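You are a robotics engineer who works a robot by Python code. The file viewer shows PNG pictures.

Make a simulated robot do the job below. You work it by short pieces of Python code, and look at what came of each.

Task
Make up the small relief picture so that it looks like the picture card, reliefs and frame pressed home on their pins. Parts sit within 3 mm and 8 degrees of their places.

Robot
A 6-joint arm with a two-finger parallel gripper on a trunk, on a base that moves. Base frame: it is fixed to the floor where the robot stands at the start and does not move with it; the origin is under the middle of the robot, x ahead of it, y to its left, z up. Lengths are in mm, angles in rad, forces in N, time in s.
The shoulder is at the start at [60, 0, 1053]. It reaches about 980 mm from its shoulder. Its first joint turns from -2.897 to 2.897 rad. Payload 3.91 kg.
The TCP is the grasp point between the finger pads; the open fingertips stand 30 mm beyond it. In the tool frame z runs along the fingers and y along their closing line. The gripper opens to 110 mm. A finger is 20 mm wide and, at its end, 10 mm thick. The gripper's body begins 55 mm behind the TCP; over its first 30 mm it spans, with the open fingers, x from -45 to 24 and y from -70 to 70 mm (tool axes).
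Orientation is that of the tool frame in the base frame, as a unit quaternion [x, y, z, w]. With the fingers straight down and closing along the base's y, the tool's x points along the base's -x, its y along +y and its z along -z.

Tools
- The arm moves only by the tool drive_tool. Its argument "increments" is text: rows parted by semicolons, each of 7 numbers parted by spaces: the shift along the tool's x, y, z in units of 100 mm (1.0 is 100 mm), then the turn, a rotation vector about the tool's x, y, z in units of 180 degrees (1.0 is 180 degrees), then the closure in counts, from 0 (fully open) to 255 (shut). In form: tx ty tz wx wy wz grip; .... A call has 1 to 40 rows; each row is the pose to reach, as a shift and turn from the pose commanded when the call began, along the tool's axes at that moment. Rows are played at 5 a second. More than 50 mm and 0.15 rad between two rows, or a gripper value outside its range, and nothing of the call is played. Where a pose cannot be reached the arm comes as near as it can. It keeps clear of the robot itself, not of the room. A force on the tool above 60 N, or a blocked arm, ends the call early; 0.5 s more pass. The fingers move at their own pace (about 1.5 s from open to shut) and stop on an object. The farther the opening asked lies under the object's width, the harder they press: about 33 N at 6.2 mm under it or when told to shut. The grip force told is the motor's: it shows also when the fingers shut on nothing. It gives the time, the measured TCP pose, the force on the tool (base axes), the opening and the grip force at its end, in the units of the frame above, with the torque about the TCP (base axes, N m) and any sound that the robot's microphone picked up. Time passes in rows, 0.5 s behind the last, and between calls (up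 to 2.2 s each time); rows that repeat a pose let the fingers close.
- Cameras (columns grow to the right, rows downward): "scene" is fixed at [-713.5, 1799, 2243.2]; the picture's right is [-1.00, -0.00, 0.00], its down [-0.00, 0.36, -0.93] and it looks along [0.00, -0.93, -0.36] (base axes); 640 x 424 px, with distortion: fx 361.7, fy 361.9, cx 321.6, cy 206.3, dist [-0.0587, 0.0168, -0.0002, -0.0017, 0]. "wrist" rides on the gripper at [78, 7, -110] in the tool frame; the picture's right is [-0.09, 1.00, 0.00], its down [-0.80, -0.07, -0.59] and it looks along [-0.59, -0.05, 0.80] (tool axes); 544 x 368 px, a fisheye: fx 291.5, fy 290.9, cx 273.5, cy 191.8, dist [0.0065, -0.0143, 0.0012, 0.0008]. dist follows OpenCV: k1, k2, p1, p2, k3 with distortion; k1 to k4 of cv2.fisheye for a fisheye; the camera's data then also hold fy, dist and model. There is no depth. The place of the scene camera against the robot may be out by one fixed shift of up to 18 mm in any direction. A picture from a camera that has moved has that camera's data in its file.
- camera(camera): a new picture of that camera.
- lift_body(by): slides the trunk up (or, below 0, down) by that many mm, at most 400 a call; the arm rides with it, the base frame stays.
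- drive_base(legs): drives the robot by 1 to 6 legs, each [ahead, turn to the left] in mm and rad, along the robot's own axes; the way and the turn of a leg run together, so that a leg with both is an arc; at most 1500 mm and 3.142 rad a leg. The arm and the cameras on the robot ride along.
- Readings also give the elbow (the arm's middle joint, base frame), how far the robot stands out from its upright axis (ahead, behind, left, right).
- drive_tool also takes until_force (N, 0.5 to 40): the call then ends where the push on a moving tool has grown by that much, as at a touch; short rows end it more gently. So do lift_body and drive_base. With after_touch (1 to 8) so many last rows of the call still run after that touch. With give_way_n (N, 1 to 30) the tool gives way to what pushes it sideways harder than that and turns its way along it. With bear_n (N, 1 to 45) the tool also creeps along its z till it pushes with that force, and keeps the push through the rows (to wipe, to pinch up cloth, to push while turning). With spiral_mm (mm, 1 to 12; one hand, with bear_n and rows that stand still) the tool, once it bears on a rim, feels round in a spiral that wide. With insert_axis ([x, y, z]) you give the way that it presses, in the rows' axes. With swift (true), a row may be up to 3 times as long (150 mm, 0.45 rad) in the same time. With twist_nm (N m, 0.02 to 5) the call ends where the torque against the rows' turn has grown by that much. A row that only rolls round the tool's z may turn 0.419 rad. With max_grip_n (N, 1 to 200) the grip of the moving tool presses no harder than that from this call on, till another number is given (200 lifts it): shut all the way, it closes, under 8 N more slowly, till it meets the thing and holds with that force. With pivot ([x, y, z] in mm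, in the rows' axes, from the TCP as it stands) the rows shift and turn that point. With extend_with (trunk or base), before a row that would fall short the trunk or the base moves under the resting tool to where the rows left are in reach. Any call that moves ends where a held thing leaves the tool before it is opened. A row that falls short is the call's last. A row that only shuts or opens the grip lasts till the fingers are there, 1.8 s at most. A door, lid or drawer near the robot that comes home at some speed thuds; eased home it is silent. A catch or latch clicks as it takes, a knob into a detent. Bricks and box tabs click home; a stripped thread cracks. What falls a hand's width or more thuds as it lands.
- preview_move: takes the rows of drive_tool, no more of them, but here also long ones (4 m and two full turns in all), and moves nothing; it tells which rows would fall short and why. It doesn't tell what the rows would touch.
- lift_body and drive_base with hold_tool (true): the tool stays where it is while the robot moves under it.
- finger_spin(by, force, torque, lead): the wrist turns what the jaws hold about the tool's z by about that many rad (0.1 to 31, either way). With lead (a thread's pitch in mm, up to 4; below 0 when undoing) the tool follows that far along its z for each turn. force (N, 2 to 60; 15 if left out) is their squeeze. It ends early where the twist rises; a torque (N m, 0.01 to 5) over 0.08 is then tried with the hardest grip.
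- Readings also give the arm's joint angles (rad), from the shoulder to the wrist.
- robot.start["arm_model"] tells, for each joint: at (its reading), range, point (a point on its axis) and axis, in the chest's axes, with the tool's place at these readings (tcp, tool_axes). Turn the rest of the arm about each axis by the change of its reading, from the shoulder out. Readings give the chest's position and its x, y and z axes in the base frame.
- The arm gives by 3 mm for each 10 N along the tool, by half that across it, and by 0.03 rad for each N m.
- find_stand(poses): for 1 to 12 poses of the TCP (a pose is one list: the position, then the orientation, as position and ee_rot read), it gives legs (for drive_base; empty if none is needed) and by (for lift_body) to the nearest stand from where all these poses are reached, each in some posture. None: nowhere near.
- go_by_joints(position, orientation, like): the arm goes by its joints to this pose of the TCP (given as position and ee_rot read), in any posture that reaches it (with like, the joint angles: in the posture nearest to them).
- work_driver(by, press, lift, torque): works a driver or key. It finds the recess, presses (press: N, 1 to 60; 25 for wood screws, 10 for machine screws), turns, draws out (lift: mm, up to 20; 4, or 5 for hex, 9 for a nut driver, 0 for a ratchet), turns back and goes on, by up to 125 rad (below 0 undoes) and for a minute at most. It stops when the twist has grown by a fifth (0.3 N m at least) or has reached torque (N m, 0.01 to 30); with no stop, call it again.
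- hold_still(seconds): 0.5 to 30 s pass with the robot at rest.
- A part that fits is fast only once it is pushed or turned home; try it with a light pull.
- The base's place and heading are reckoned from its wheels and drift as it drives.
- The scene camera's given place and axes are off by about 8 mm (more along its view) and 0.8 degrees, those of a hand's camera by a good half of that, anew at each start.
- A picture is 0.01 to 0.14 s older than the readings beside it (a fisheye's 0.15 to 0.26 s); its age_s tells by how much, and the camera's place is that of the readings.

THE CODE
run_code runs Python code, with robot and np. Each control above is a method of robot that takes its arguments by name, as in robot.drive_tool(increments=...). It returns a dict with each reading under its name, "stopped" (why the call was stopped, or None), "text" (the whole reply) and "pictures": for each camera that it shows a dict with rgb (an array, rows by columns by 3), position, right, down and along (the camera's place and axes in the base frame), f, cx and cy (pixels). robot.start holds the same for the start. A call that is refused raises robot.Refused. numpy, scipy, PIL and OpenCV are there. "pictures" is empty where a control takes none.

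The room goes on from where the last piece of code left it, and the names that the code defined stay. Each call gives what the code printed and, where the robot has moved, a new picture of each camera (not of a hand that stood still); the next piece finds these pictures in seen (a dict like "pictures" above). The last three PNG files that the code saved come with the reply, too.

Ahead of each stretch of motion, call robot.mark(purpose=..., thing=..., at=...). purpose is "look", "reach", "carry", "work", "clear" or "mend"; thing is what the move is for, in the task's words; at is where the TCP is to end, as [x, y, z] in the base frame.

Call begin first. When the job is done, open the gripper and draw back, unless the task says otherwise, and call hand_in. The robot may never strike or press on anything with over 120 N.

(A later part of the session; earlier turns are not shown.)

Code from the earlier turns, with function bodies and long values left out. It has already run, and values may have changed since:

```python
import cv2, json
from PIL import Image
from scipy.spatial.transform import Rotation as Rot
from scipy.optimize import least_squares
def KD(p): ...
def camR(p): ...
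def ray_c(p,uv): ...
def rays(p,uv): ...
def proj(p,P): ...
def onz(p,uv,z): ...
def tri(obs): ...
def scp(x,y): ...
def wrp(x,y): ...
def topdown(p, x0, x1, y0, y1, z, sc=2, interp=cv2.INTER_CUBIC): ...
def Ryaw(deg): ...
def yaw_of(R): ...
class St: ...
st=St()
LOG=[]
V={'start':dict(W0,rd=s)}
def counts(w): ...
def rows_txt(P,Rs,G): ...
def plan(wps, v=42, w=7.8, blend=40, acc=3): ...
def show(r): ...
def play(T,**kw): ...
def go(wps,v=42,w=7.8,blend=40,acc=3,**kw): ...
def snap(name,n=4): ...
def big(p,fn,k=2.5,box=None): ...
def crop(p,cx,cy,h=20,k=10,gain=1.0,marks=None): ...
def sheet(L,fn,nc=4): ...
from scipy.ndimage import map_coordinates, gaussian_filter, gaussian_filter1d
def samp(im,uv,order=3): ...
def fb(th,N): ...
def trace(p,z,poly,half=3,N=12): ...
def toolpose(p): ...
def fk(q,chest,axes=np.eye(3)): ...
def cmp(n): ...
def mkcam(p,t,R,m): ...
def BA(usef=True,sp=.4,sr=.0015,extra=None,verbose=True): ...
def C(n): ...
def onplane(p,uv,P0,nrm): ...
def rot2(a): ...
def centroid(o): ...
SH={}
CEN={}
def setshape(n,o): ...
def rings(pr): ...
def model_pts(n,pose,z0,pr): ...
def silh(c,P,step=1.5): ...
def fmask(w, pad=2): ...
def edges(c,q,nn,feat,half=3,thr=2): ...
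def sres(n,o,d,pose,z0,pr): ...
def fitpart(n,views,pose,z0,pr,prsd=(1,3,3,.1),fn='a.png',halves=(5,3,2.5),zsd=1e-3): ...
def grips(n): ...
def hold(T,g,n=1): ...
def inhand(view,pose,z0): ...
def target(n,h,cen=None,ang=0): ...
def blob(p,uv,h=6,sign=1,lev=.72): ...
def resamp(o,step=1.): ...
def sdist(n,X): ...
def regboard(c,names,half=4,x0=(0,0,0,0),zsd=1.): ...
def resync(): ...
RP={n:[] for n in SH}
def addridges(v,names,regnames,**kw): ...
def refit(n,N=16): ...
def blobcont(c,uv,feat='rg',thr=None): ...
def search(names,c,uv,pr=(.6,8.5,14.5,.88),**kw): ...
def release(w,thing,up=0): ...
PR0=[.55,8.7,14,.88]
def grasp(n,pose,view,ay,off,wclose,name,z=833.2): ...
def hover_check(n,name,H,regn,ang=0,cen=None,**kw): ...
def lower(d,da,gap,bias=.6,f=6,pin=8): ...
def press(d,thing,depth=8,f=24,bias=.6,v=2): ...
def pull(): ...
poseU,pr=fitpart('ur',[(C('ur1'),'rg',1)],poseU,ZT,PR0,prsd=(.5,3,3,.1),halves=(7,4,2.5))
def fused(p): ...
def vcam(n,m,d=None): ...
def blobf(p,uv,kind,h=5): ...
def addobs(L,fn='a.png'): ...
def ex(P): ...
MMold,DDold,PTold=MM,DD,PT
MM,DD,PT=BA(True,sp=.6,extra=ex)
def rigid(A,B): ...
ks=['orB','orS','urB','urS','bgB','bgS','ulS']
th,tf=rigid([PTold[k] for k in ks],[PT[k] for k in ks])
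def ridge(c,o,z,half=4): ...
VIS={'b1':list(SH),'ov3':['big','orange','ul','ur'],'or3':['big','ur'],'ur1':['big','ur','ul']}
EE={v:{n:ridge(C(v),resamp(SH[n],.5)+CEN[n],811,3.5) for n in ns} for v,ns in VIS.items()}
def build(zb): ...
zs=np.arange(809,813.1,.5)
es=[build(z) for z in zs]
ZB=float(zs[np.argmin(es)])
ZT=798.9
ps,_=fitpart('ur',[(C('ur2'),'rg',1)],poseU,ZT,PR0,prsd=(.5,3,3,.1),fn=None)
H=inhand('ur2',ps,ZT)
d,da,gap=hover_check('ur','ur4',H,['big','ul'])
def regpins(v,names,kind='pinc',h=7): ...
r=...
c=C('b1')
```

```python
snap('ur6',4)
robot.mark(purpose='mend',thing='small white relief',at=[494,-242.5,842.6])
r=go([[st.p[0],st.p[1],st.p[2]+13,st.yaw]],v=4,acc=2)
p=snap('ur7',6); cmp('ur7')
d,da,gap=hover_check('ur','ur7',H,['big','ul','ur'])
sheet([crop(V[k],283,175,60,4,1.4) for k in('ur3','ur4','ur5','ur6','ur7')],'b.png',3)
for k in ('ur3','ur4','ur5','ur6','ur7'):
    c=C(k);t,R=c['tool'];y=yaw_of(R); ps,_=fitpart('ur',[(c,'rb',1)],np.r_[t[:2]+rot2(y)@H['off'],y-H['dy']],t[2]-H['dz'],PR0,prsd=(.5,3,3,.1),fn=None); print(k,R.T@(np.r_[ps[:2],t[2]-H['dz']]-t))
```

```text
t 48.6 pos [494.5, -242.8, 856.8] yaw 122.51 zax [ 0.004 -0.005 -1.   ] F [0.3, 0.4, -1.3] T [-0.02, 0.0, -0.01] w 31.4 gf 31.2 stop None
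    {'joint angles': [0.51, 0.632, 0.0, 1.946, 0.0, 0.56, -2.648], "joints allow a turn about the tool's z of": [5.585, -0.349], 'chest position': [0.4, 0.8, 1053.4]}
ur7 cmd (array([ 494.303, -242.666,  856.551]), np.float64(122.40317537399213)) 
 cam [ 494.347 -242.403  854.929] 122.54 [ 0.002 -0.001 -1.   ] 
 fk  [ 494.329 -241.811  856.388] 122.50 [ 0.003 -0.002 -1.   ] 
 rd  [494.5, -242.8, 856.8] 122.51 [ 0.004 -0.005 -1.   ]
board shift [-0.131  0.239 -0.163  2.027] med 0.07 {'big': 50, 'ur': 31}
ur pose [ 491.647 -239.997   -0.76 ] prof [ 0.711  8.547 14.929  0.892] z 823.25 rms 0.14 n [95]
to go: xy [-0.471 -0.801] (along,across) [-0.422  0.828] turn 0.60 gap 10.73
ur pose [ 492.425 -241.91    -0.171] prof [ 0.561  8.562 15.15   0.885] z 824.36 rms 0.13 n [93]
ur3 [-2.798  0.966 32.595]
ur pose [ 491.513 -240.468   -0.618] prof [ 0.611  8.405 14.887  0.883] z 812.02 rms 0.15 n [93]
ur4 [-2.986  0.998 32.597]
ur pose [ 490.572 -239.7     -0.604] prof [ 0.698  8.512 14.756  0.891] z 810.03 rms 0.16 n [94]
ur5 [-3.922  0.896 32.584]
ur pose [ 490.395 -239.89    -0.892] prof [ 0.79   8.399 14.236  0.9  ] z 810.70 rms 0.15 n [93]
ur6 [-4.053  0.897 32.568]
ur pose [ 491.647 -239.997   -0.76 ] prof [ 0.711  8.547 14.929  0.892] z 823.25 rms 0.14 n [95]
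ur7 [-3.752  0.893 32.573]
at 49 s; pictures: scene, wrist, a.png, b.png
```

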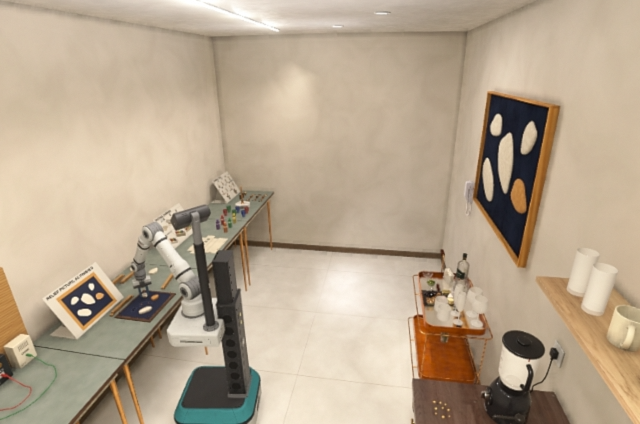

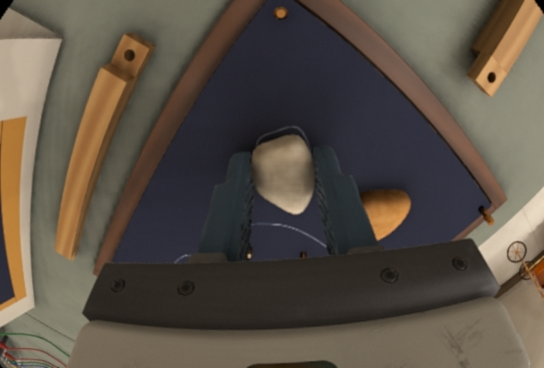

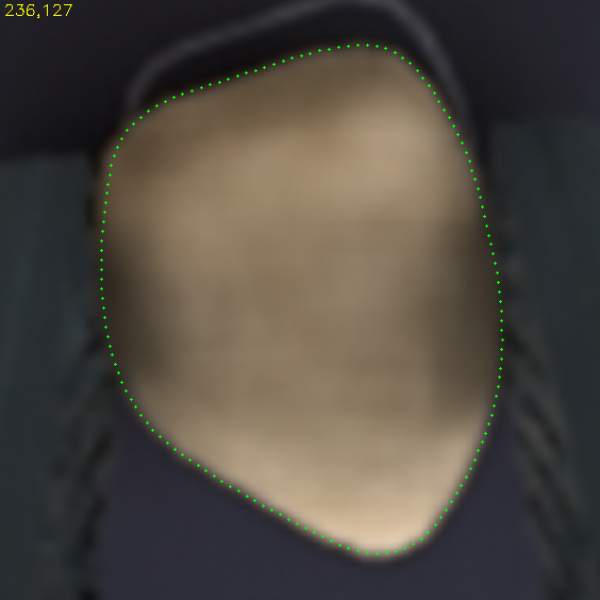

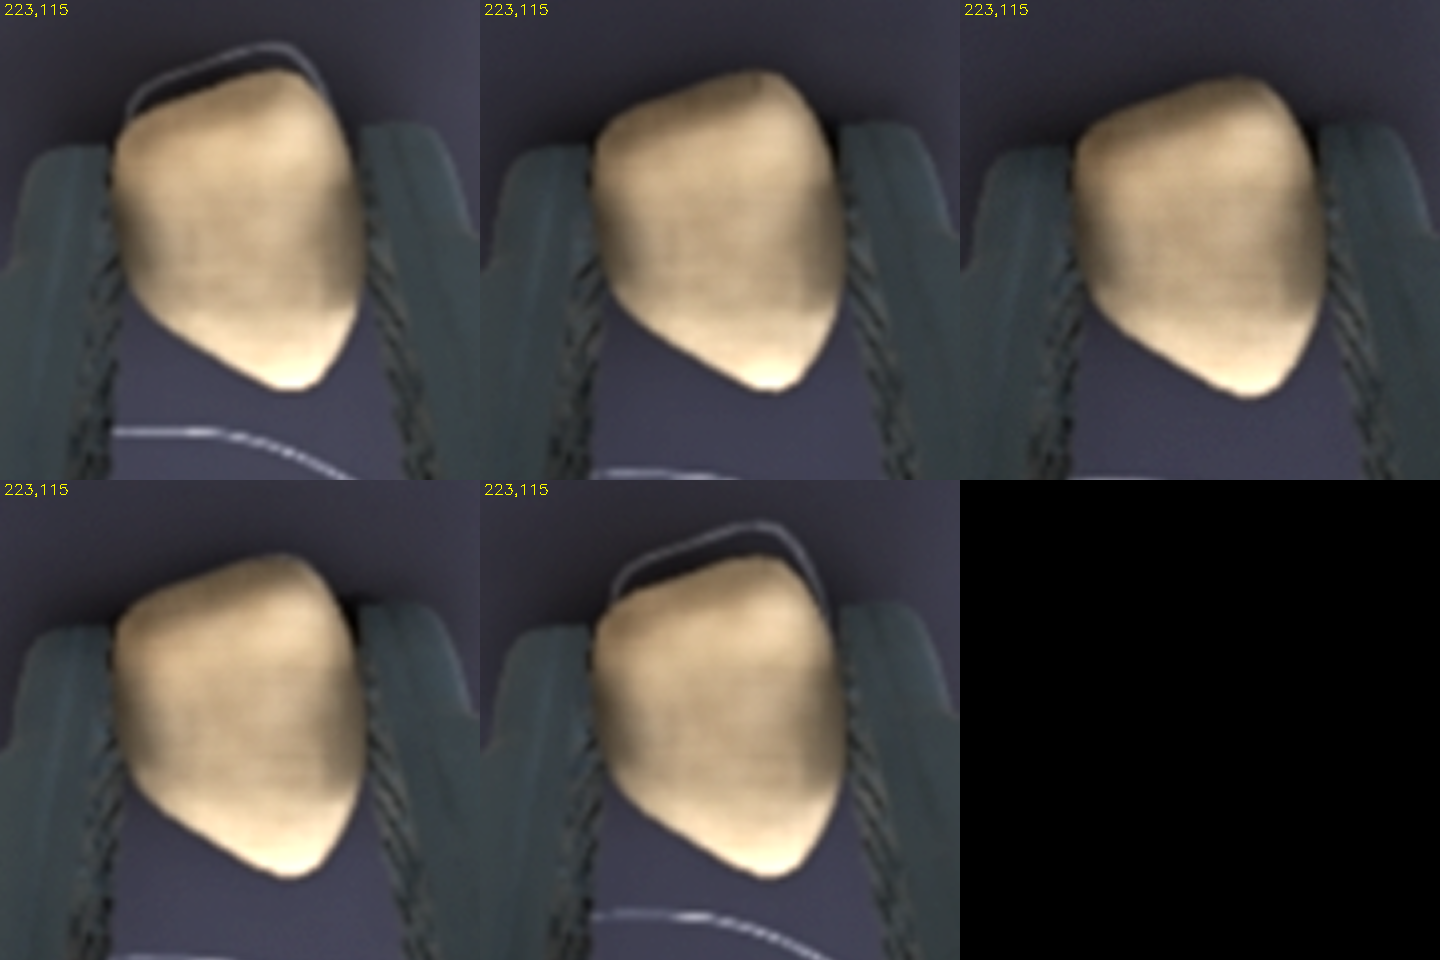

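```python
H['dz']-=1.3
d,da,gap=hover_check('ur','ur7',H,['big','ul','ur'])
P=st.p[:2]+d*.8; y=st.yaw+da*.7; z=st.p[2]
r=go([[P[0],P[1],z-4,y],[P[0],P[1],z-24,y]],v=2.2,blend=2,acc=1,until_force=22)
if r['stopped']: print(resync())
snap('ur8',6); cmp('ur8')
for k in ('ur8',):
    c=C(k);t,R=c['tool'];y=yaw_of(R); ps,_=fitpart('ur',[(c,'rb',1)],np.r_[t[:2]+rot2(y)@H['off'],y-H['dy']],t[2]-32.59,PR0,prsd=(.5,3,3,.1)); print(k,R.T@(np.r_[ps[:2],t[2]-32.59]-t))
```

```text
board shift [-0.131  0.239 -0.163  2.027] med 0.07 {'big': 50, 'ur': 31}
ur pose [ 492.027 -240.57    -0.741] prof [ 0.628  8.38  14.516  0.891] z 824.55 rms 0.13 n [96]
to go: xy [-0.851 -0.227] (along,across) [0.266 0.84 ] turn 0.58 gap 12.03
t 51.5 pos [492.9, -242.4, 842.4] yaw 122.61 zax [ 0.001 -0.003 -1.   ] F [0.3, 0.6, 3.1] T [0.01, 0.07, 0.03] w 31.4 gf 30.8 stop stopped in row 12: the force on the tool changed by as much as was asked; the commanded pose now lies on the row's line, as far along as the tool got
    {'joint angles': [0.51, 0.658, 0.0, 1.946, -0.002, 0.536, -2.648], "joints allow a turn about the tool's z of": [5.585, -0.349], 'chest position': [0.3, 0.8, 1053.2], 'stopped in row 12': "the force on the tool changed by as much as was asked; the commanded pose now lies on the row's line, as far along as the tool got"}
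STOPPED: commanded pose unknown
842.8051265053424
ur8 cmd (array([ 493.622, -242.848,  842.805]), np.float64(122.80787567451928)) 
 cam [ 493.175 -243.155  842.488] 122.52 [ 0.002 -0.002 -1.   ] 
 fk  [ 493.82  -241.811  843.328] 122.60 [ 0.001 -0.002 -1.   ] 
 rd  [492.9, -242.4, 842.4] 122.61 [ 0.001 -0.003 -1.   ]
ur pose [ 490.301 -239.871   -1.107] prof [ 0.807  8.152 14.493  0.888] z 809.95 rms 0.16 n [93]
ur8 [-4.063  0.937 32.58 ]
at 52 s; pictures: scene, wrist, a.png
```

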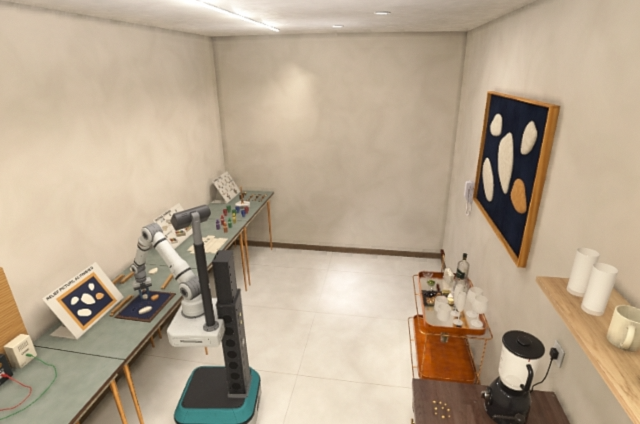

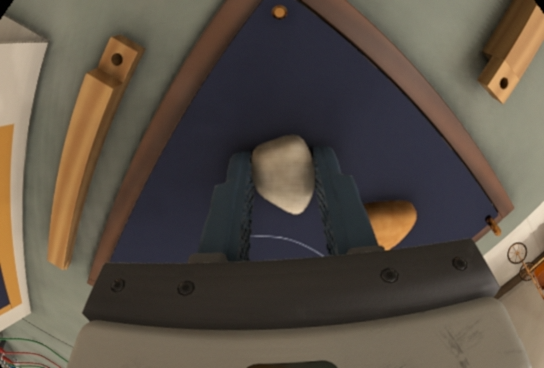

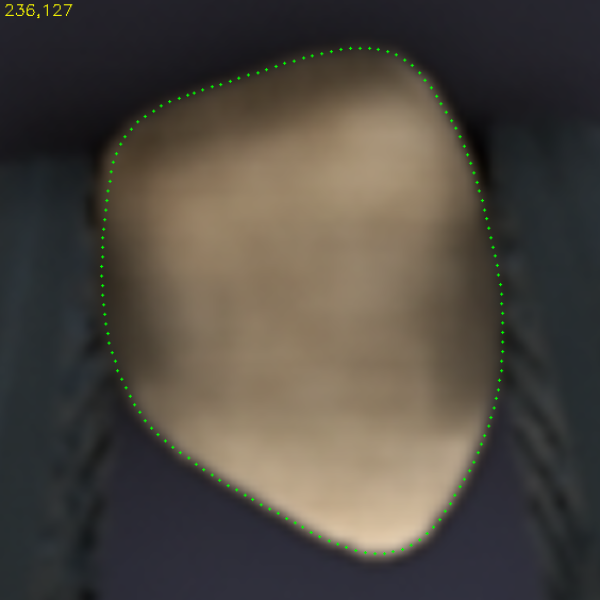

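```python
robot.mark(purpose='mend',thing='small white relief',at=[493.6,-242.8,845.5])
z=st.p[2]; x_,y_=st.p[:2]; yw=st.yaw
r=play(np.array([[x_,y_,z,yw,counts(37)],[x_,y_,z+2,yw,counts(37)],[x_,y_,z+3.8,yw,counts(37)],[x_,y_,z+3.8,yw,counts(18)]]))
snap('ur9',4); cmp('ur9')
def inh(k,n='ur',dz=32.59):
    c=C(k);t,R=c['tool'];y=yaw_of(R); ps,_=fitpart(n,[(c,'rb',1)],np.r_[t[:2]+rot2(y)@H['off'],y-H['dy']],t[2]-dz,PR0,prsd=(.5,3,3,.1)); print(k,R.T@(np.r_[ps[:2],t[2]-dz]-t))
inh('ur9')
z=st.p[2]
r=go([[x_,y_,z-12,yw]],v=2,acc=1,until_force=24)
if r['stopped']: print(resync())
snap('ur10',4); cmp('ur10'); inh('ur10')
```

```text
t 53.5 pos [492.2, -242.8, 844.4] yaw 122.77 zax [ 0.002 -0.001 -1.   ] F [-0.5, 0.3, 0.0] T [-0.03, -0.04, 0.0] w 31.2 gf 32.9 stop None
    {'joint angles': [0.511, 0.653, 0.0, 1.944, -0.002, 0.543, -2.655], "joints allow a turn about the tool's z of": [5.585, -0.349], 'chest position': [0.4, 0.8, 1053.4], 'heard': 'snap'}
ur9 cmd (array([ 493.622, -242.848,  846.605]), np.float64(122.80787567451928)) 
 cam [ 492.906 -243.894  845.321] 122.76 [ 0.001 -0.002 -1.   ] 
 fk  [ 494.19  -242.547  846.408] 122.94 [ 0.001 -0.002 -1.   ] 
 rd  [492.2, -242.8, 844.4] 122.77 [ 0.002 -0.001 -1.   ]
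ur pose [ 490.793 -241.366   -0.877] prof [ 0.564  7.702 14.17   0.873] z 812.59 rms 0.14 n [95]
ur9 [-2.945  0.814 32.584]
t 55.9 pos [491.7, -243.3, 844.0] yaw 123.28 zax [ 0.003 -0.006 -1.   ] F [0.0, 0.1, -0.2] T [-0.02, 0.03, 0.11] w 31.2 gf 33.0 stop stopped in row 8: the force on the tool changed by as much as was asked; the commanded pose now lies on the row's line, as far along as the tool got
    {'joint angles': [0.51, 0.654, 0.0, 1.948, -0.005, 0.534, -2.656], "joints allow a turn about the tool's z of": [5.585, -0.349], 'chest position': [0.5, 0.8, 1053.2], 'stopped in row 8': "the force on the tool changed by as much as was asked; the commanded pose now lies on the row's line, as far along as the tool got"}
STOPPED: commanded pose unknown
844.3524566554386
ur10 cmd (array([ 493.622, -242.848,  844.352]), np.float64(122.80787567451928)) 
 cam [ 493.555 -242.966  844.109] 123.25 [ 0.002 -0.003 -1.   ] 
 fk  [ 494.036 -242.181  844.748] 123.21 [ 0.003 -0.005 -1.   ] 
 rd  [491.7, -243.3, 844.0] 123.28 [ 0.003 -0.006 -1.   ]
ur pose [ 490.325 -240.588   -1.064] prof [ 0.6    8.33  14.605  0.88 ] z 811.50 rms 0.16 n [93]
ur10 [-3.736  0.883 32.572]
at 56 s; pictures: scene, wrist, a.png
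```

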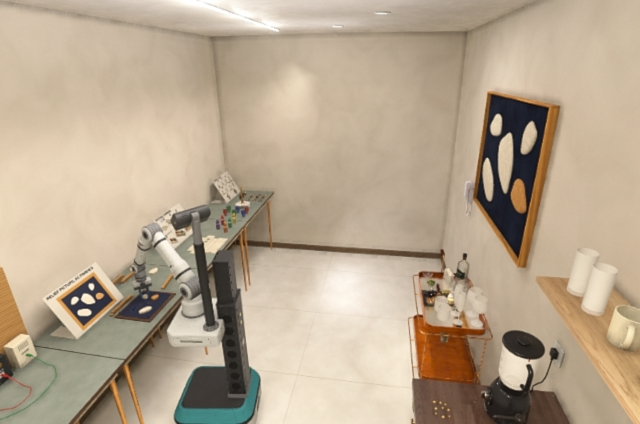

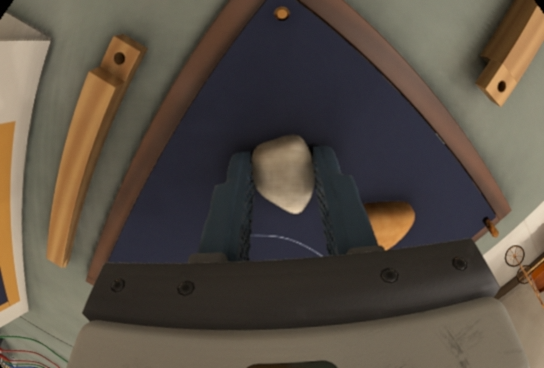

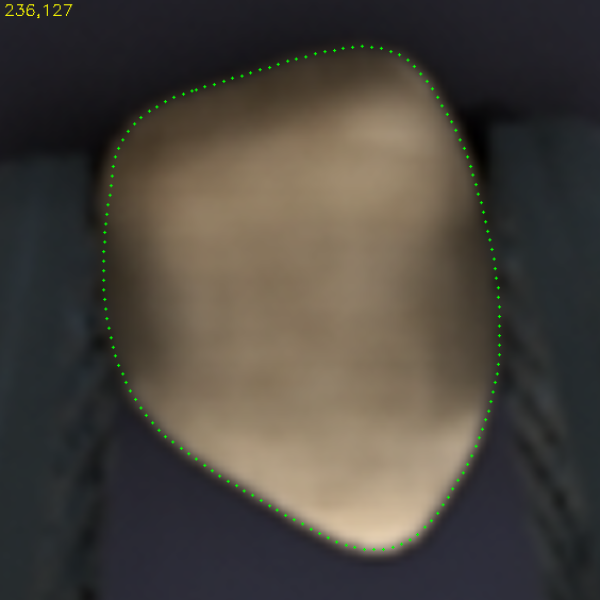

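```python
def pull(f=3.):
    z=st.p[2]; r=go([[st.p[0],st.p[1],z+4.2,st.yaw]],v=.6,acc=1,until_force=f)
    if r['stopped']: resync()
    print('rose %.1f'%(st.p[2]-z),'heard',r.get('heard')); return r
robot.mark(purpose='work',thing='small white relief',at=[float(v) for v in st.p])
r=pull()
snap('ur11',4); cmp('ur11'); inh('ur11')
```

```text
t 58.1 pos [493.2, -242.1, 846.2] yaw 123.03 zax [ 0.001  0.002 -1.   ] F [-1.9, 0.3, 0.2] T [-0.08, 0.04, 0.16] w 31.2 gf 33.1 stop None
    {'joint angles': [0.513, 0.649, 0.0, 1.948, 0.002, 0.543, -2.662], "joints allow a turn about the tool's z of": [5.585, -0.349], 'chest position': [0.7, 0.7, 1053.4]}
rose 4.2 heard None
ur11 cmd (array([ 493.622, -242.848,  848.552]), np.float64(122.80787567451928)) 
 cam [ 493.868 -242.723  846.34 ] 122.97 [ 0.     0.001 -1.   ] 
 fk  [ 493.12  -242.545  847.326] 123.03 [ 0.002  0.    -1.   ] 
 rd  [493.2, -242.1, 846.2] 123.03 [ 0.001  0.002 -1.   ]
ur pose [ 490.52  -239.929   -1.562] prof [ 0.717  8.077 14.117  0.875] z 813.83 rms 0.17 n [94]
ur11 [-3.863  0.874 32.59 ]
at 58 s; pictures: scene, wrist, a.png
```

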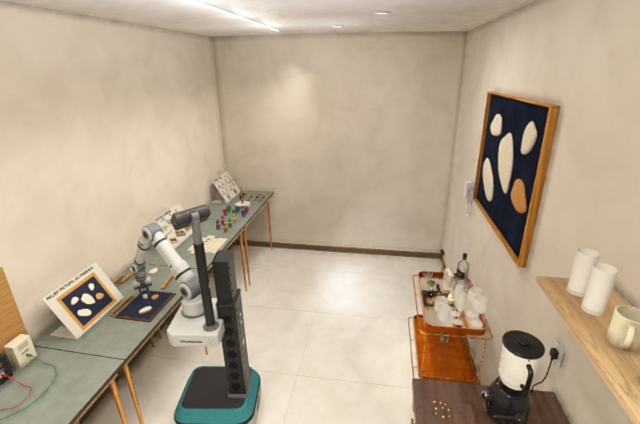

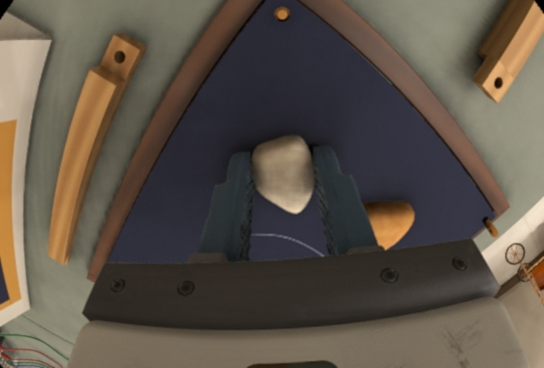

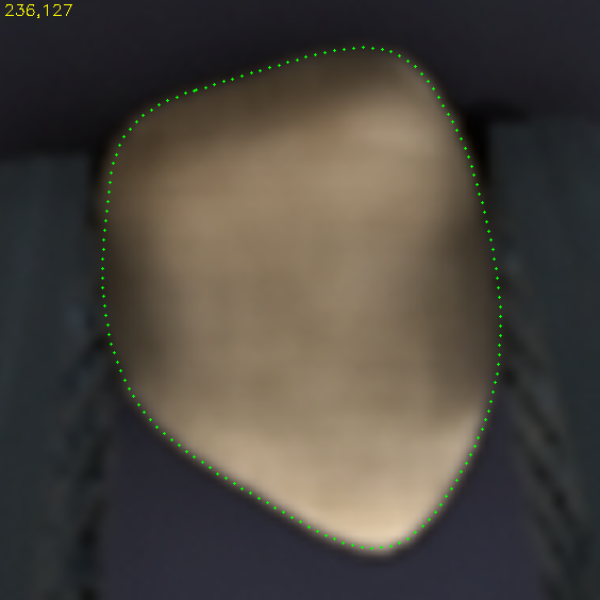

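```python
def track(a,b,uv,h=10):
    A=V[a]['rgb'].astype(float)@[.6,.4,0];B=V[b]['rgb'].astype(float)@[.6,.4,0]
    A=gaussian_filter(A,.8);B=gaussian_filter(B,.8)
    t=np.arange(-h,h+1.);G=np.stack(np.meshgrid(uv[0]+t,uv[1]+t),-1);Ta=samp(A,G,1);Ta=(Ta-Ta.mean())/Ta.std()
    def res(x):
        I=samp(B,G+x,1);return((I-I.mean())/I.std()-Ta).ravel()
    best=min(((np.sum(res(np.array([i,j]))**2),i,j) for i in range(-6,7,2) for j in range(-6,7,2)))
    return np.array(uv)+least_squares(res,np.array(best[1:])+.1,diff_step=None,x_scale=1).x
def pnp(v,P,U,sd=.4,sp=1.,sr=.002):
    f=lambda d:np.r_[((proj(vcam(v,MM,d),P)-U)/sd).ravel(),d[:3]/sp,d[3:]/sr]
    sol=least_squares(f,np.zeros(6),x_scale=[1,1,1,.003,.003,.003]); DD[v]=sol.x; return sol.fun[:-6]*sd
ks=['BR','FR','hA','s4R']; c=C('ur4')
U4=np.array([blobf(c,u,k,7) for u,k in zip(proj(c,[PT[k] for k in ks]),['pin','pinc','hole','hole'])])
print(pnp('ur4',[PT[k] for k in ks],U4)); c=C('ur4')
U4=np.r_[U4,[[60,265],[410,208]]]; P4=onz(c,U4,np.r_[[PT[k][2] for k in ks],821,818])
for v in ['ur4','ur5','ur6','ur8','ur9','ur10','ur11']:
    U=np.array([track('ur4',v,u,7) for u in U4]); e=pnp(v,P4,U,.2); c=C(v); t,R=c['tool']
    ps,pr=fitpart('ur',[(c,'rb',1)],np.r_[CEN['ur'],0],ZB,PR0,prsd=(.5,3,3,.1),fn=None)
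    print('==',v,t,'yaw %.2f'%yaw_of(R),R[:,2],'e %.2f'%e.std(),'part along/across',rot2(-122.5)@(ps[:2]-CEN['ur']),'rot %.2f'%ps[2])
sheet([crop(V[k],283,180,64,4,1.4) for k in('ur5','ur6','ur8','ur9','ur10','ur11')],'b.png',3)
for l in LOG[-4:]: print(l[2]['text'][-260:],'\n')
```

```text
[ 0.637  0.064  0.748  1.112 -1.227 -0.554 -0.377 -0.185]
ur pose [ 490.935 -239.754   -0.645] prof [ 0.767  8.637 15.653  0.883] z 810.50 rms 0.18 n [93]
== ur4 [ 494.1   -242.915  845.363] yaw 122.09 [-0.003  0.005 -1.   ] e 0.05 part along/across [ 1.311 -0.138] rot -0.64
ur pose [ 491.321 -239.581   -0.764] prof [ 0.691  8.449 14.977  0.889] z 810.50 rms 0.16 n [95]
== ur5 [ 494.297 -242.515  843.298] yaw 122.51 [-0.002  0.002 -1.   ] e 0.14 part along/across [ 1.249 -0.557] rot -0.76
ur pose [ 491.269 -239.235   -1.005] prof [ 0.861  8.575 14.717  0.9  ] z 810.50 rms 0.16 n [93]
== ur6 [ 494.536 -242.686  844.299] yaw 122.43 [ 0.  0. -1.] e 0.25 part along/across [ 1.569 -0.699] rot -1.01
ur pose [ 491.255 -239.686   -1.262] prof [ 0.782  8.331 14.72   0.886] z 810.50 rms 0.17 n [93]
== ur8 [ 494.321 -242.618  843.201] yaw 122.47 [-0.003  0.    -1.   ] e 0.24 part along/across [ 1.195 -0.445] rot -1.26
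ur pose [ 491.228 -240.006   -1.003] prof [ 0.764  8.005 14.998  0.882] z 810.50 rms 0.16 n [96]
== ur9 [ 494.445 -243.282  845.945] yaw 122.79 [-0.004  0.    -1.   ] e 0.43 part along/across [ 0.94 -0.25] rot -1.00
ur pose [ 491.396 -240.085   -1.249] prof [ 0.664  8.681 15.058  0.885] z 810.50 rms 0.17 n [92]
== ur10 [ 494.573 -243.233  844.52 ] yaw 123.15 [ 0.    -0.003 -1.   ] e 0.44 part along/across [ 0.783 -0.349] rot -1.25
ur pose [ 490.426 -238.957   -1.703] prof [ 0.934  8.343 15.105  0.889] z 810.50 rms 0.20 n [93]
== ur11 [ 494.384 -243.243  846.676] yaw 123.12 [-0.002 -0.001 -1.   ] e 1.12 part along/across [ 2.256 -0.137] rot -1.70
3.0, 338.0]
chest position: [0.3, 0.8, 1053.2]
chest axes: [[1.0, 0.0, 0.0], [0.0, 1.0, 0.0], [0.0, 0.0, 1.0]]
stopped in row 12: the force on the tool changed by as much as was asked; the commanded pose now lies on the row's line, as far along as the tool got 

5.585, -0.349]
trunk travel left (down, up): [-478.0, 132.0]
robot x, y, heading: [1.0, -1.0, -0.003]
stands out: [553.0, 260.0, 263.0, 339.0]
chest position: [0.4, 0.8, 1053.4]
chest axes: [[1.0, 0.0, -0.0001], [0.0, 1.0, 0.0], [0.0001, 0.0, 1.0]]
heard: snap 

hest position: [0.5, 0.8, 1053.2]
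chest axes: [[1.0, 0.0, -0.0002], [0.0, 1.0, 0.0001], [0.0002, -0.0001, 1.0]]
stopped in row 8: the force on the tool changed by as much as was asked; the commanded pose now lies on the row's line, as far along as the tool got 

of: [5.585, -0.349]
trunk travel left (down, up): [-478.0, 132.0]
robot x, y, heading: [1.0, -1.0, -0.003]
stands out: [553.0, 260.0, 263.0, 338.0]
chest position: [0.7, 0.7, 1053.4]
chest axes: [[1.0, 0.0, -0.0004], [0.0, 1.0, 0.0001], [0.0004, -0.0001, 1.0]]
at 58 s; pictures: b.png
```

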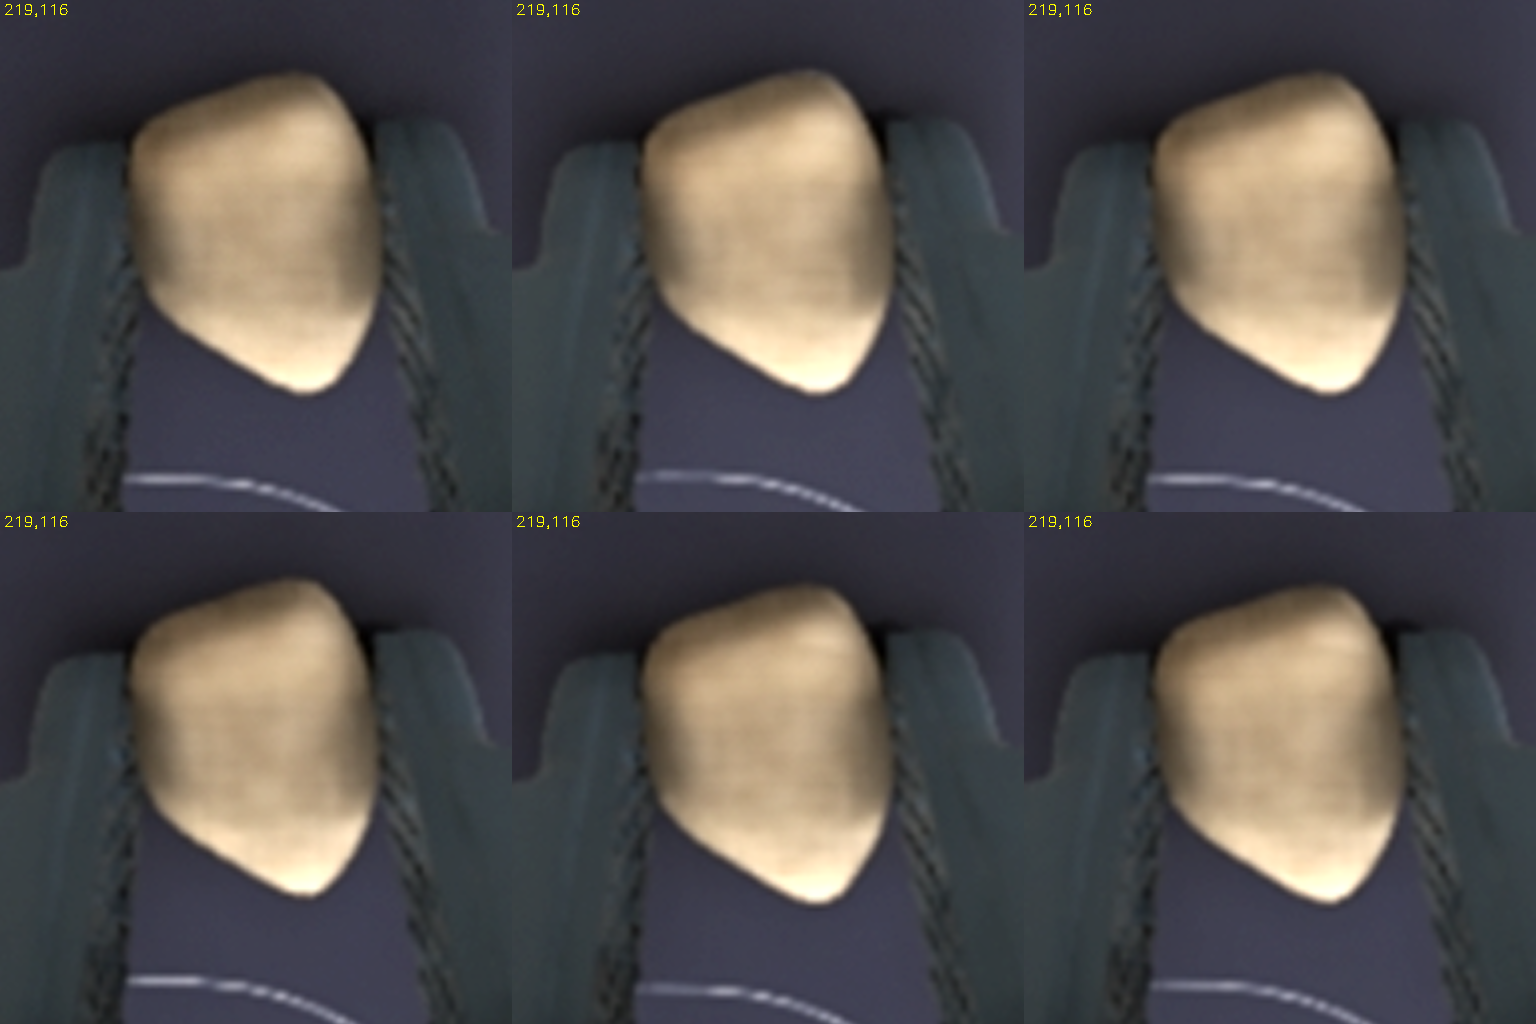

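```python
c=C('ur4')
Ut=np.array([U4[2],U4[3],[60,265],[47,44],[100,75],[14,128],[30,318]]); Pt=onz(c,Ut,np.array([821,809.3,821,804,821,830,804.]))
Ub=np.array([U4[0],U4[1],[410,208],[275,235]]); Pb=onz(c,Ub,np.array([829.1,829.1,818,ZB]))
for v in ['ur5','ur6','ur8','ur9','ur10','ur11']:
    U=np.array([track('ur4',v,u,7) for u in Ut]); e=pnp(v,Pt,U,.2); cc=C(v); t,R=cc['tool']
    B=np.array([track('ur4',v,u,6) for u in Ub])
    print(v,t,'e %.2f'%e.std(),'board pts moved (px)',(B-proj(cc,Pb)).round(1).tolist())
Image.fromarray(np.vstack([cv2.resize(np.clip(V[k]['rgb'][:290]*1.5,0,255).astype(np.uint8),None,fx=2.6,fy=2.6,interpolation=cv2.INTER_CUBIC) for k in('ur4','ur11')])).save('b.png')
```

```text
ur5 [ 493.962 -242.53   843.132] e 0.17 board pts moved (px) [[0.7, 0.2], [-1.0, -1.1], [0.2, -0.2], [2.2, 0.1]]
ur6 [ 494.201 -242.943  844.183] e 0.12 board pts moved (px) [[1.1, -0.7], [-0.8, -1.5], [0.5, -0.4], [5.0, 0.1]]
ur8 [ 493.876 -242.924  843.053] e 0.11 board pts moved (px) [[1.3, -0.7], [-0.6, -1.6], [0.5, -0.8], [2.2, -0.4]]
ur9 [ 493.774 -243.813  845.996] e 0.08 board pts moved (px) [[2.9, -0.9], [0.2, -0.3], [0.9, -0.6], [2.5, -0.4]]
ur10 [ 494.062 -243.782  844.585] e 0.16 board pts moved (px) [[2.0, -1.4], [0.4, -0.8], [1.2, -0.8], [-2.5, -1.1]]
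ur11 [ 493.022 -243.692  847.301] e 0.21 board pts moved (px) [[5.3, 0.9], [0.5, 1.3], [2.8, 2.8], [-4.4, 1.7]]
at 58 s; pictures: b.png
```

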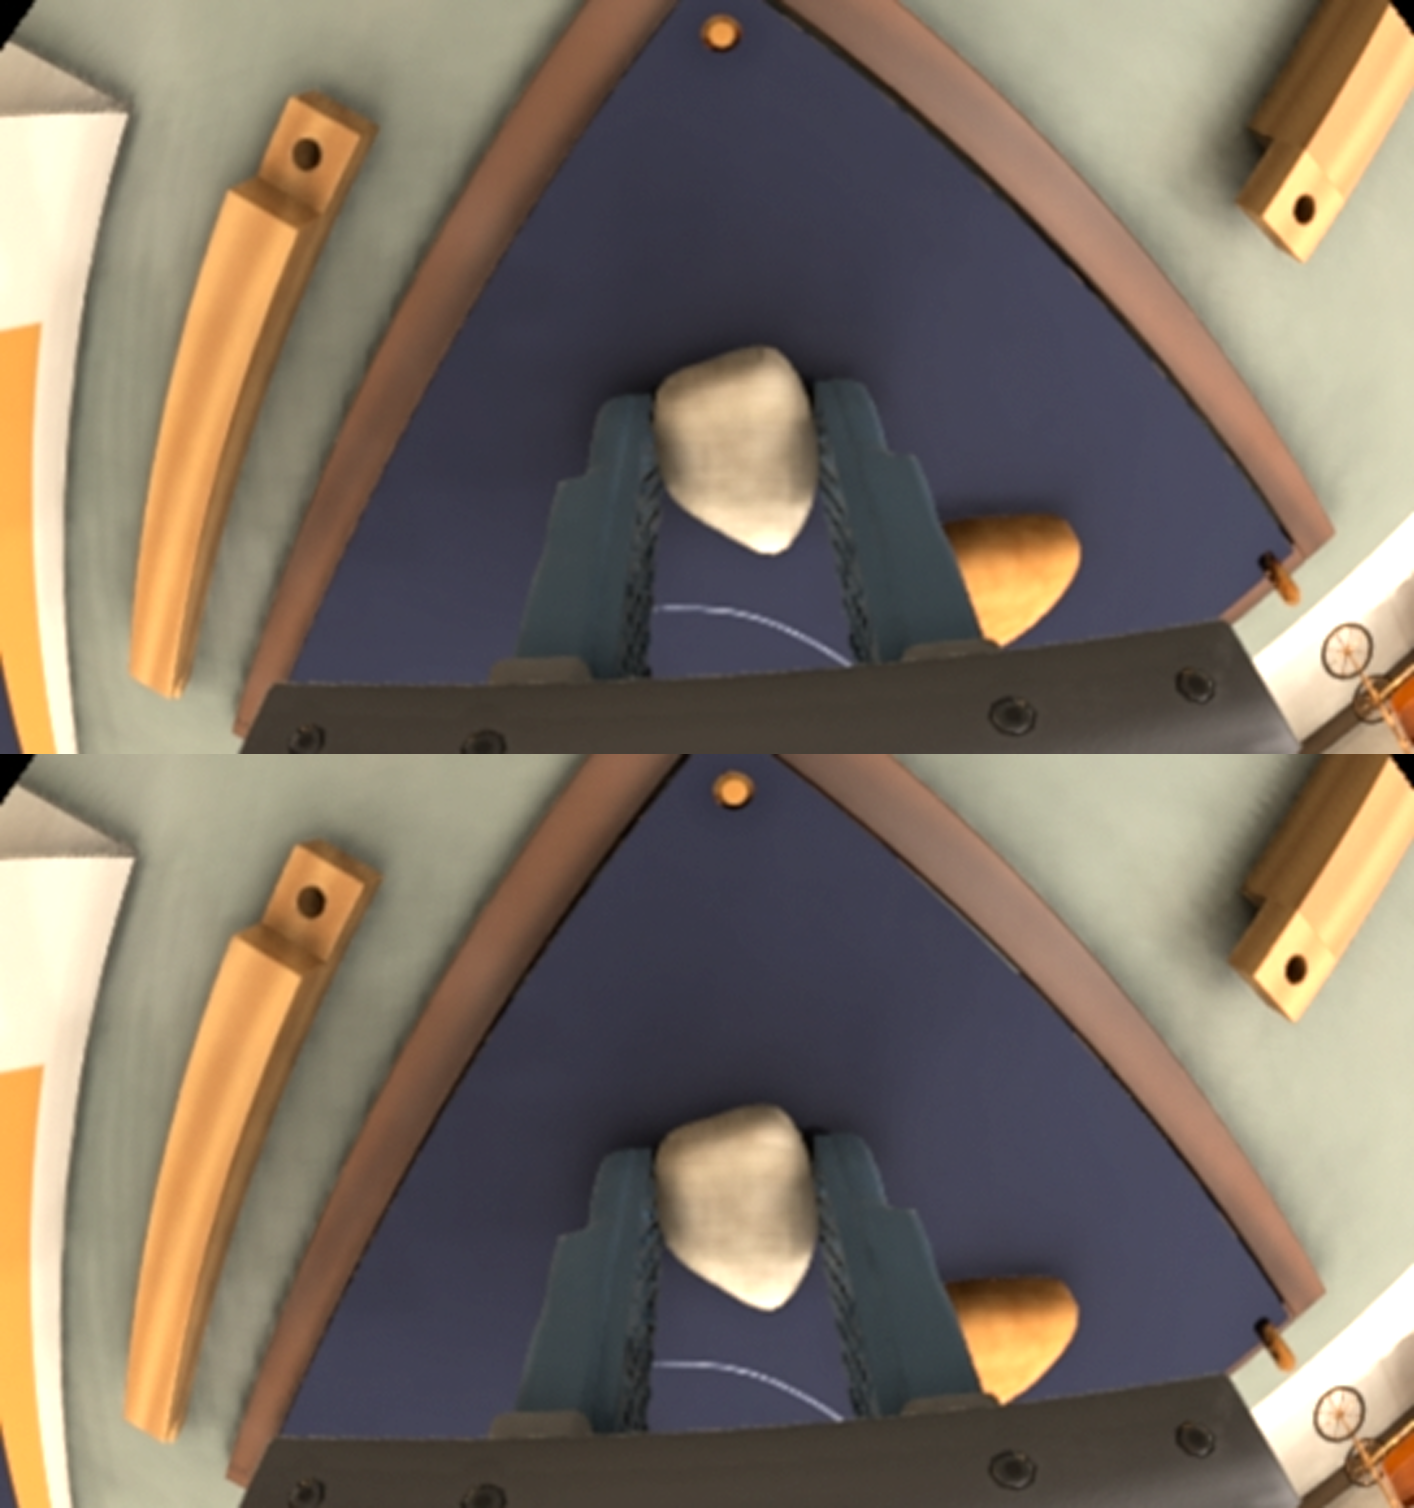

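```python
c4=C('ur4'); e4=ridge(c4,resamp(SH['big'])+CEN['big'],ZB,5); L4=onz(c4,e4,ZB)
def polyd(X,L):
    A=(L[:,:2])@rot2(122.5); B=X[:,:2]@rot2(122.5); co=np.polyfit(A[:,1]-A[:,1].mean(),A[:,0],3); return B[:,0]-np.polyval(co,B[:,1]-A[:,1].mean())
Ub=np.array([U4[0],U4[1],[410,208],[488,217],[392,240]]); Pb=onz(c4,Ub,np.array([829.1,829.1,816,ZB+1,822]))
c0=np.r_[CEN['ur'],ZB]
for v in ['ur5','ur6','ur8','ur9','ur10','ur11']:
    cc=C(v); B=np.array([track('ur4',v,u,5) for u in Ub]); e=ridge(cc,resamp(SH['big'])+CEN['big'],ZB+1.5,6)
    def res(x):
        R=Rot.from_rotvec(x[3:]).as_matrix(); E=proj(cc,(Pb-c0)@R.T+c0+x[:3])-B
        X=(onplane(cc,e,c0+x[:3],R[:,2])-c0-x[:3])@R+c0
        return np.r_[E[:4].ravel()/.25,E[4]@[.6,.8]/.25,polyd(X,L4)/.4,x[3:5]/.006]
    sol=least_squares(res,np.zeros(6),x_scale=[1,1,1,.01,.01,.01])
    ps,pr=fitpart('ur',[(cc,'rb',1)],np.r_[CEN['ur'],0],ZB+sol.x[2],PR0,prsd=(.5,3,3,.1),fn=None)
    print('==',v,'board',sol.x[:3],np.degrees(sol.x[3:]),'cost %.1f'%sol.cost,len(e),'part rel board',rot2(-122.5)@(ps[:2]-CEN['ur']-sol.x[:2]),'%.2f'%(ps[2]-np.degrees(sol.x[5])))
r=robot.hold_still(seconds=1.0); show(r)
```

```text
ur pose [ 491.086 -239.604   -0.705] prof [ 0.713  8.508 14.811  0.891] z 810.34 rms 0.16 n [94]
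== ur5 board [-0.216 -0.002 -0.156] [ 0.145 -0.286 -0.014] cost 11.1 43 part rel board [ 1.242 -0.529] -0.69
ur pose [ 490.993 -239.416   -1.002] prof [ 0.879  8.667 14.654  0.903] z 810.23 rms 0.16 n [93]
== ur6 board [-0.201 -0.344 -0.271] [ 0.221 -0.258 -0.023] cost 17.0 45 part rel board [ 1.747 -0.723] -0.98
ur pose [ 490.886 -239.885   -1.211] prof [ 0.823  8.193 14.631  0.888] z 810.13 rms 0.16 n [93]
== ur8 board [-0.261 -0.401 -0.375] [ 0.226 -0.253 -0.022] cost 9.6 42 part rel board [ 1.424 -0.461] -1.19
ur pose [ 490.595 -240.352   -1.   ] prof [ 0.805  7.96  14.987  0.883] z 810.24 rms 0.17 n [96]
== ur9 board [-0.655 -0.717 -0.257] [ 0.052 -0.03  -0.149] cost 4.8 46 part rel board [ 1.241 -0.468] -0.85
ur pose [ 490.999 -240.638   -1.196] prof [ 0.684  8.643 14.939  0.886] z 810.61 rms 0.17 n [92]
== ur10 board [-0.362 -0.863  0.111] [ 0.004 -0.192 -0.019] cost 9.6 41 part rel board [ 1.064 -0.486] -1.18
ur pose [ 489.48  -239.73    -1.724] prof [ 0.867  8.22  14.846  0.887] z 812.16 rms 0.19 n [94]
== ur11 board [-1.789 -0.349  1.658] [ 0.223 -0.025 -0.261] cost 23.9 48 part rel board [ 1.446 -0.62 ] -1.46
t 59.1 pos [493.0, -244.0, 847.0] yaw 122.67 zax [ 0.004  0.003 -1.   ] F [-0.3, -0.1, -0.6] T [0.01, -0.01, 0.02] w 31.2 gf 33.0 stop None
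    {'mean force': [-0.24, -0.14, -0.36], 'joint angles': [0.515, 0.648, 0.0, 1.948, 0.009, 0.546, -2.665], 'chest position': [0.5, 0.8, 1053.4], 'heard': 'pop'}
at 59 s; pictures: scene, wrist
```

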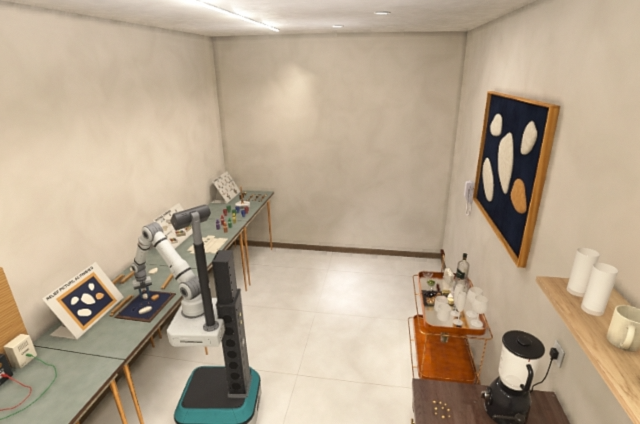

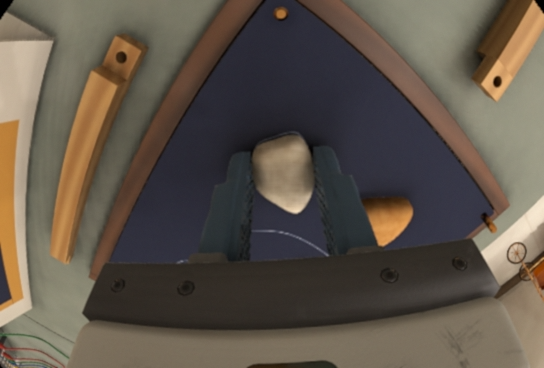

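```python
st.last=r; snap('ur12',4); inh('ur12')
robot.mark(purpose='mend',thing='small white relief',at=[493.3,-243.2,844.5])
r=go([[st.p[0],st.p[1],st.p[2]+8,st.yaw]],v=4,acc=1)
snap('ur13',4); inh('ur13'); H['dz']=33.
d,da,gap=hover_check('ur','ur13',H,['big','ul','ur'])
```

```text
ur pose [ 490.369 -240.319   -1.627] prof [ 0.618  8.383 14.38   0.885] z 814.67 rms 0.15 n [93]
ur12 [-3.677  0.864 32.594]
t 60.1 pos [492.7, -243.6, 855.9] yaw 122.67 zax [ 0.002  0.004 -1.   ] F [-0.5, 0.0, 0.5] T [0.0, 0.01, -0.06] w 31.2 gf 33.6 stop None
    {'joint angles': [0.513, 0.634, 0.0, 1.946, 0.009, 0.562, -2.663], "joints allow a turn about the tool's z of": [5.585, -0.349], 'chest position': [0.5, 0.8, 1053.4]}
ur pose [ 490.851 -240.792   -1.595] prof [ 0.577  8.602 14.694  0.877] z 822.38 rms 0.12 n [94]
ur13 [-3.532  0.878 32.593]
board shift [-0.339  0.149 -0.392  1.605] med 0.08 {'big': 51, 'ur': 29}
ur pose [ 490.721 -240.573   -1.573] prof [ 0.638  8.532 14.751  0.875] z 821.97 rms 0.13 n [95]
to go: xy [-0.058 -0.46 ] (along,across) [-0.356  0.297] turn 1.18 gap 9.87
at 60 s; pictures: scene, wrist, a.png
```

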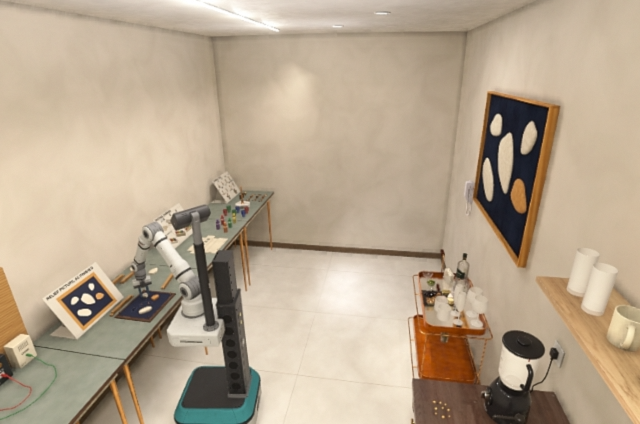

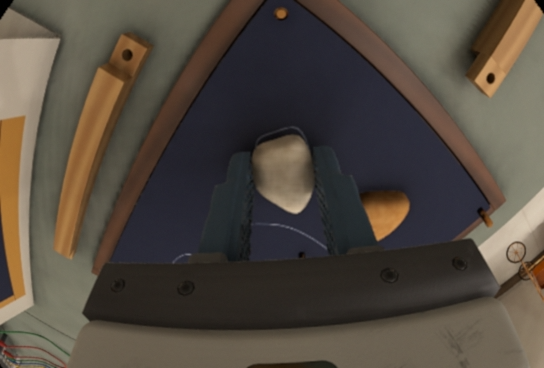

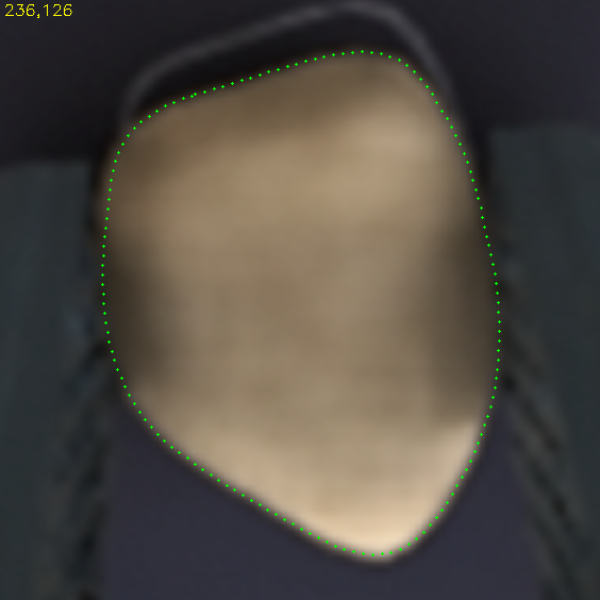

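```python
P=st.p[:2]+d*.5; y=st.yaw+.7; z=st.p[2]
r=go([[P[0],P[1],z-4,y],[P[0],P[1],z-22,y]],v=1.8,blend=2,acc=1,until_force=20)
if r['stopped']: print(resync())
snap('ur14',4); cmp('ur14'); inh('ur14')
```

```text
t 63.4 pos [493.3, -242.9, 842.7] yaw 123.54 zax [ 0.005  0.004 -1.   ] F [-0.5, -1.0, 2.8] T [0.04, -0.01, 0.06] w 31.3 gf 32.8 stop stopped in row 14: the force on the tool changed by as much as was asked; the commanded pose now lies on the row's line, as far along as the tool got
    {'joint angles': [0.513, 0.656, 0.0, 1.944, 0.009, 0.539, -2.676], "joints allow a turn about the tool's z of": [5.585, -0.349], 'chest position': [0.4, 0.8, 1053.3], 'heard': 'snap', 'stopped in row 14': "the force on the tool changed by as much as was asked; the commanded pose now lies on the row's line, as far along as the tool got"}
STOPPED: commanded pose unknown
843.9423364981525
ur14 cmd (array([ 493.593, -243.078,  843.942]), np.float64(123.50787567451928)) 
 cam [ 494.016 -241.418  844.058] 123.44 [ 0.004  0.005 -1.   ] 
 fk  [ 494.466 -242.503  844.869] 123.49 [ 0.005  0.003 -1.   ] 
 rd  [493.3, -242.9, 842.7] 123.54 [ 0.005  0.004 -1.   ]
ur pose [ 491.064 -239.643   -1.137] prof [ 0.774  8.3   14.037  0.88 ] z 811.09 rms 0.14 n [92]
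ur14 [-3.928  0.926 32.589]
at 63 s; pictures: scene, wrist, a.png
```

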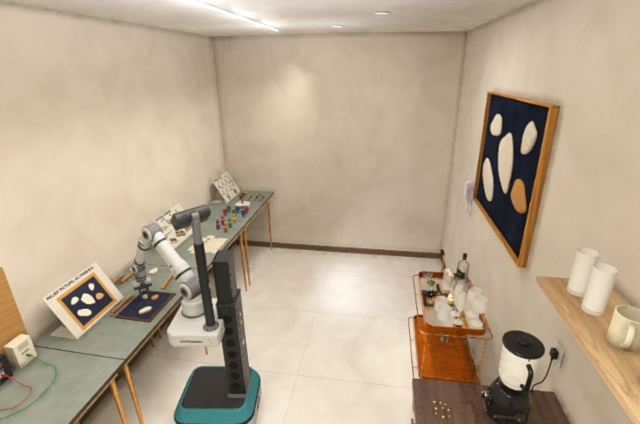

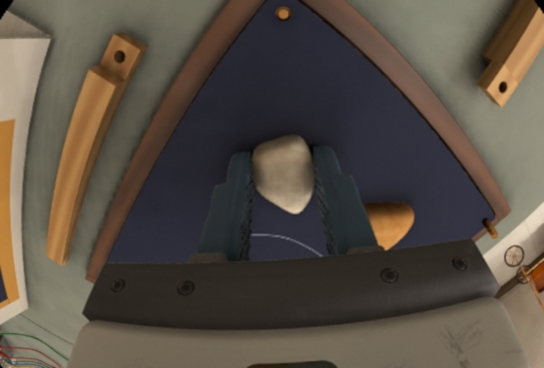

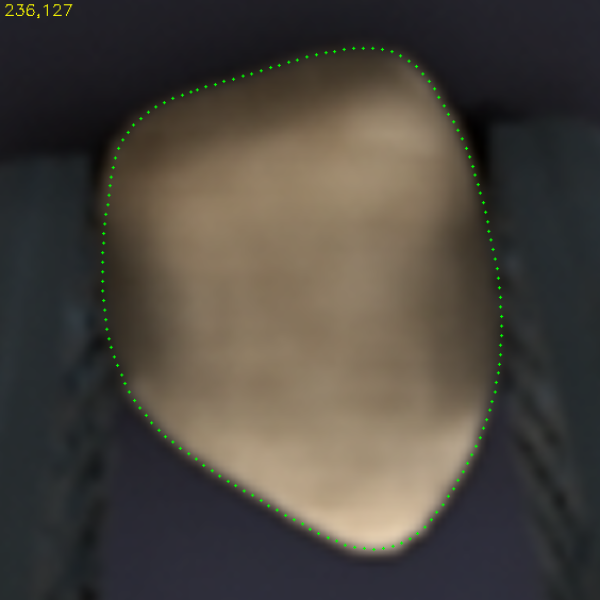

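```python
release(45,'small white relief')
g=np.array([613.8,-159.5]); gy=80.7
robot.mark(purpose='reach',thing='short frame strip',at=[g[0],g[1],835])
r=go([[st.p[0],st.p[1],895,st.yaw],[g[0],g[1],895,gy],[g[0],g[1],885,gy]],blend=25)
p=snap('s41',8); cmp('s41'); big(p,'b.png')
```

```text
t 63.9 pos [494.6, -243.1, 842.0] yaw 123.64 zax [ 0.004  0.003 -1.   ] F [0.1, 0.2, 0.7] T [-0.01, 0.0, -0.02] w 45.6 gf 0.0 stop None
    {'mean force': [0.39, -0.11, 1.18], 'joint angles': [0.513, 0.658, 0.0, 1.944, 0.009, 0.538, -2.676], "joints allow a turn about the tool's z of": [5.585, -0.349], 'chest position': [0.4, 0.8, 1053.3]}
t 66.4 pos [613.4, -159.1, 884.7] yaw 80.59 zax [ 0.  0. -1.] F [0.1, -0.5, 0.7] T [-0.01, -0.01, -0.01] w 45.6 gf 0.1 stop None
    {'joint angles': [0.279, 0.717, 0.0, 1.655, 0.0, 0.766, -1.684], "joints allow a turn about the tool's z of": [4.712, -1.222], 'chest position': [0.3, 1.1, 1053.4]}
s41 cmd (array([ 613.8, -159.5,  885. ]), np.float64(80.7)) 
 cam [ 612.729 -159.262  885.067] 80.51 [ 0.001 -0.001 -1.   ] 
 fk  [ 614.743 -157.661  885.929] 80.50 [ 0.003 -0.001 -1.   ] 
 rd  [613.4, -159.1, 884.7] 80.59 [ 0.  0. -1.]
at 66 s; pictures: scene, wrist, b.png
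```

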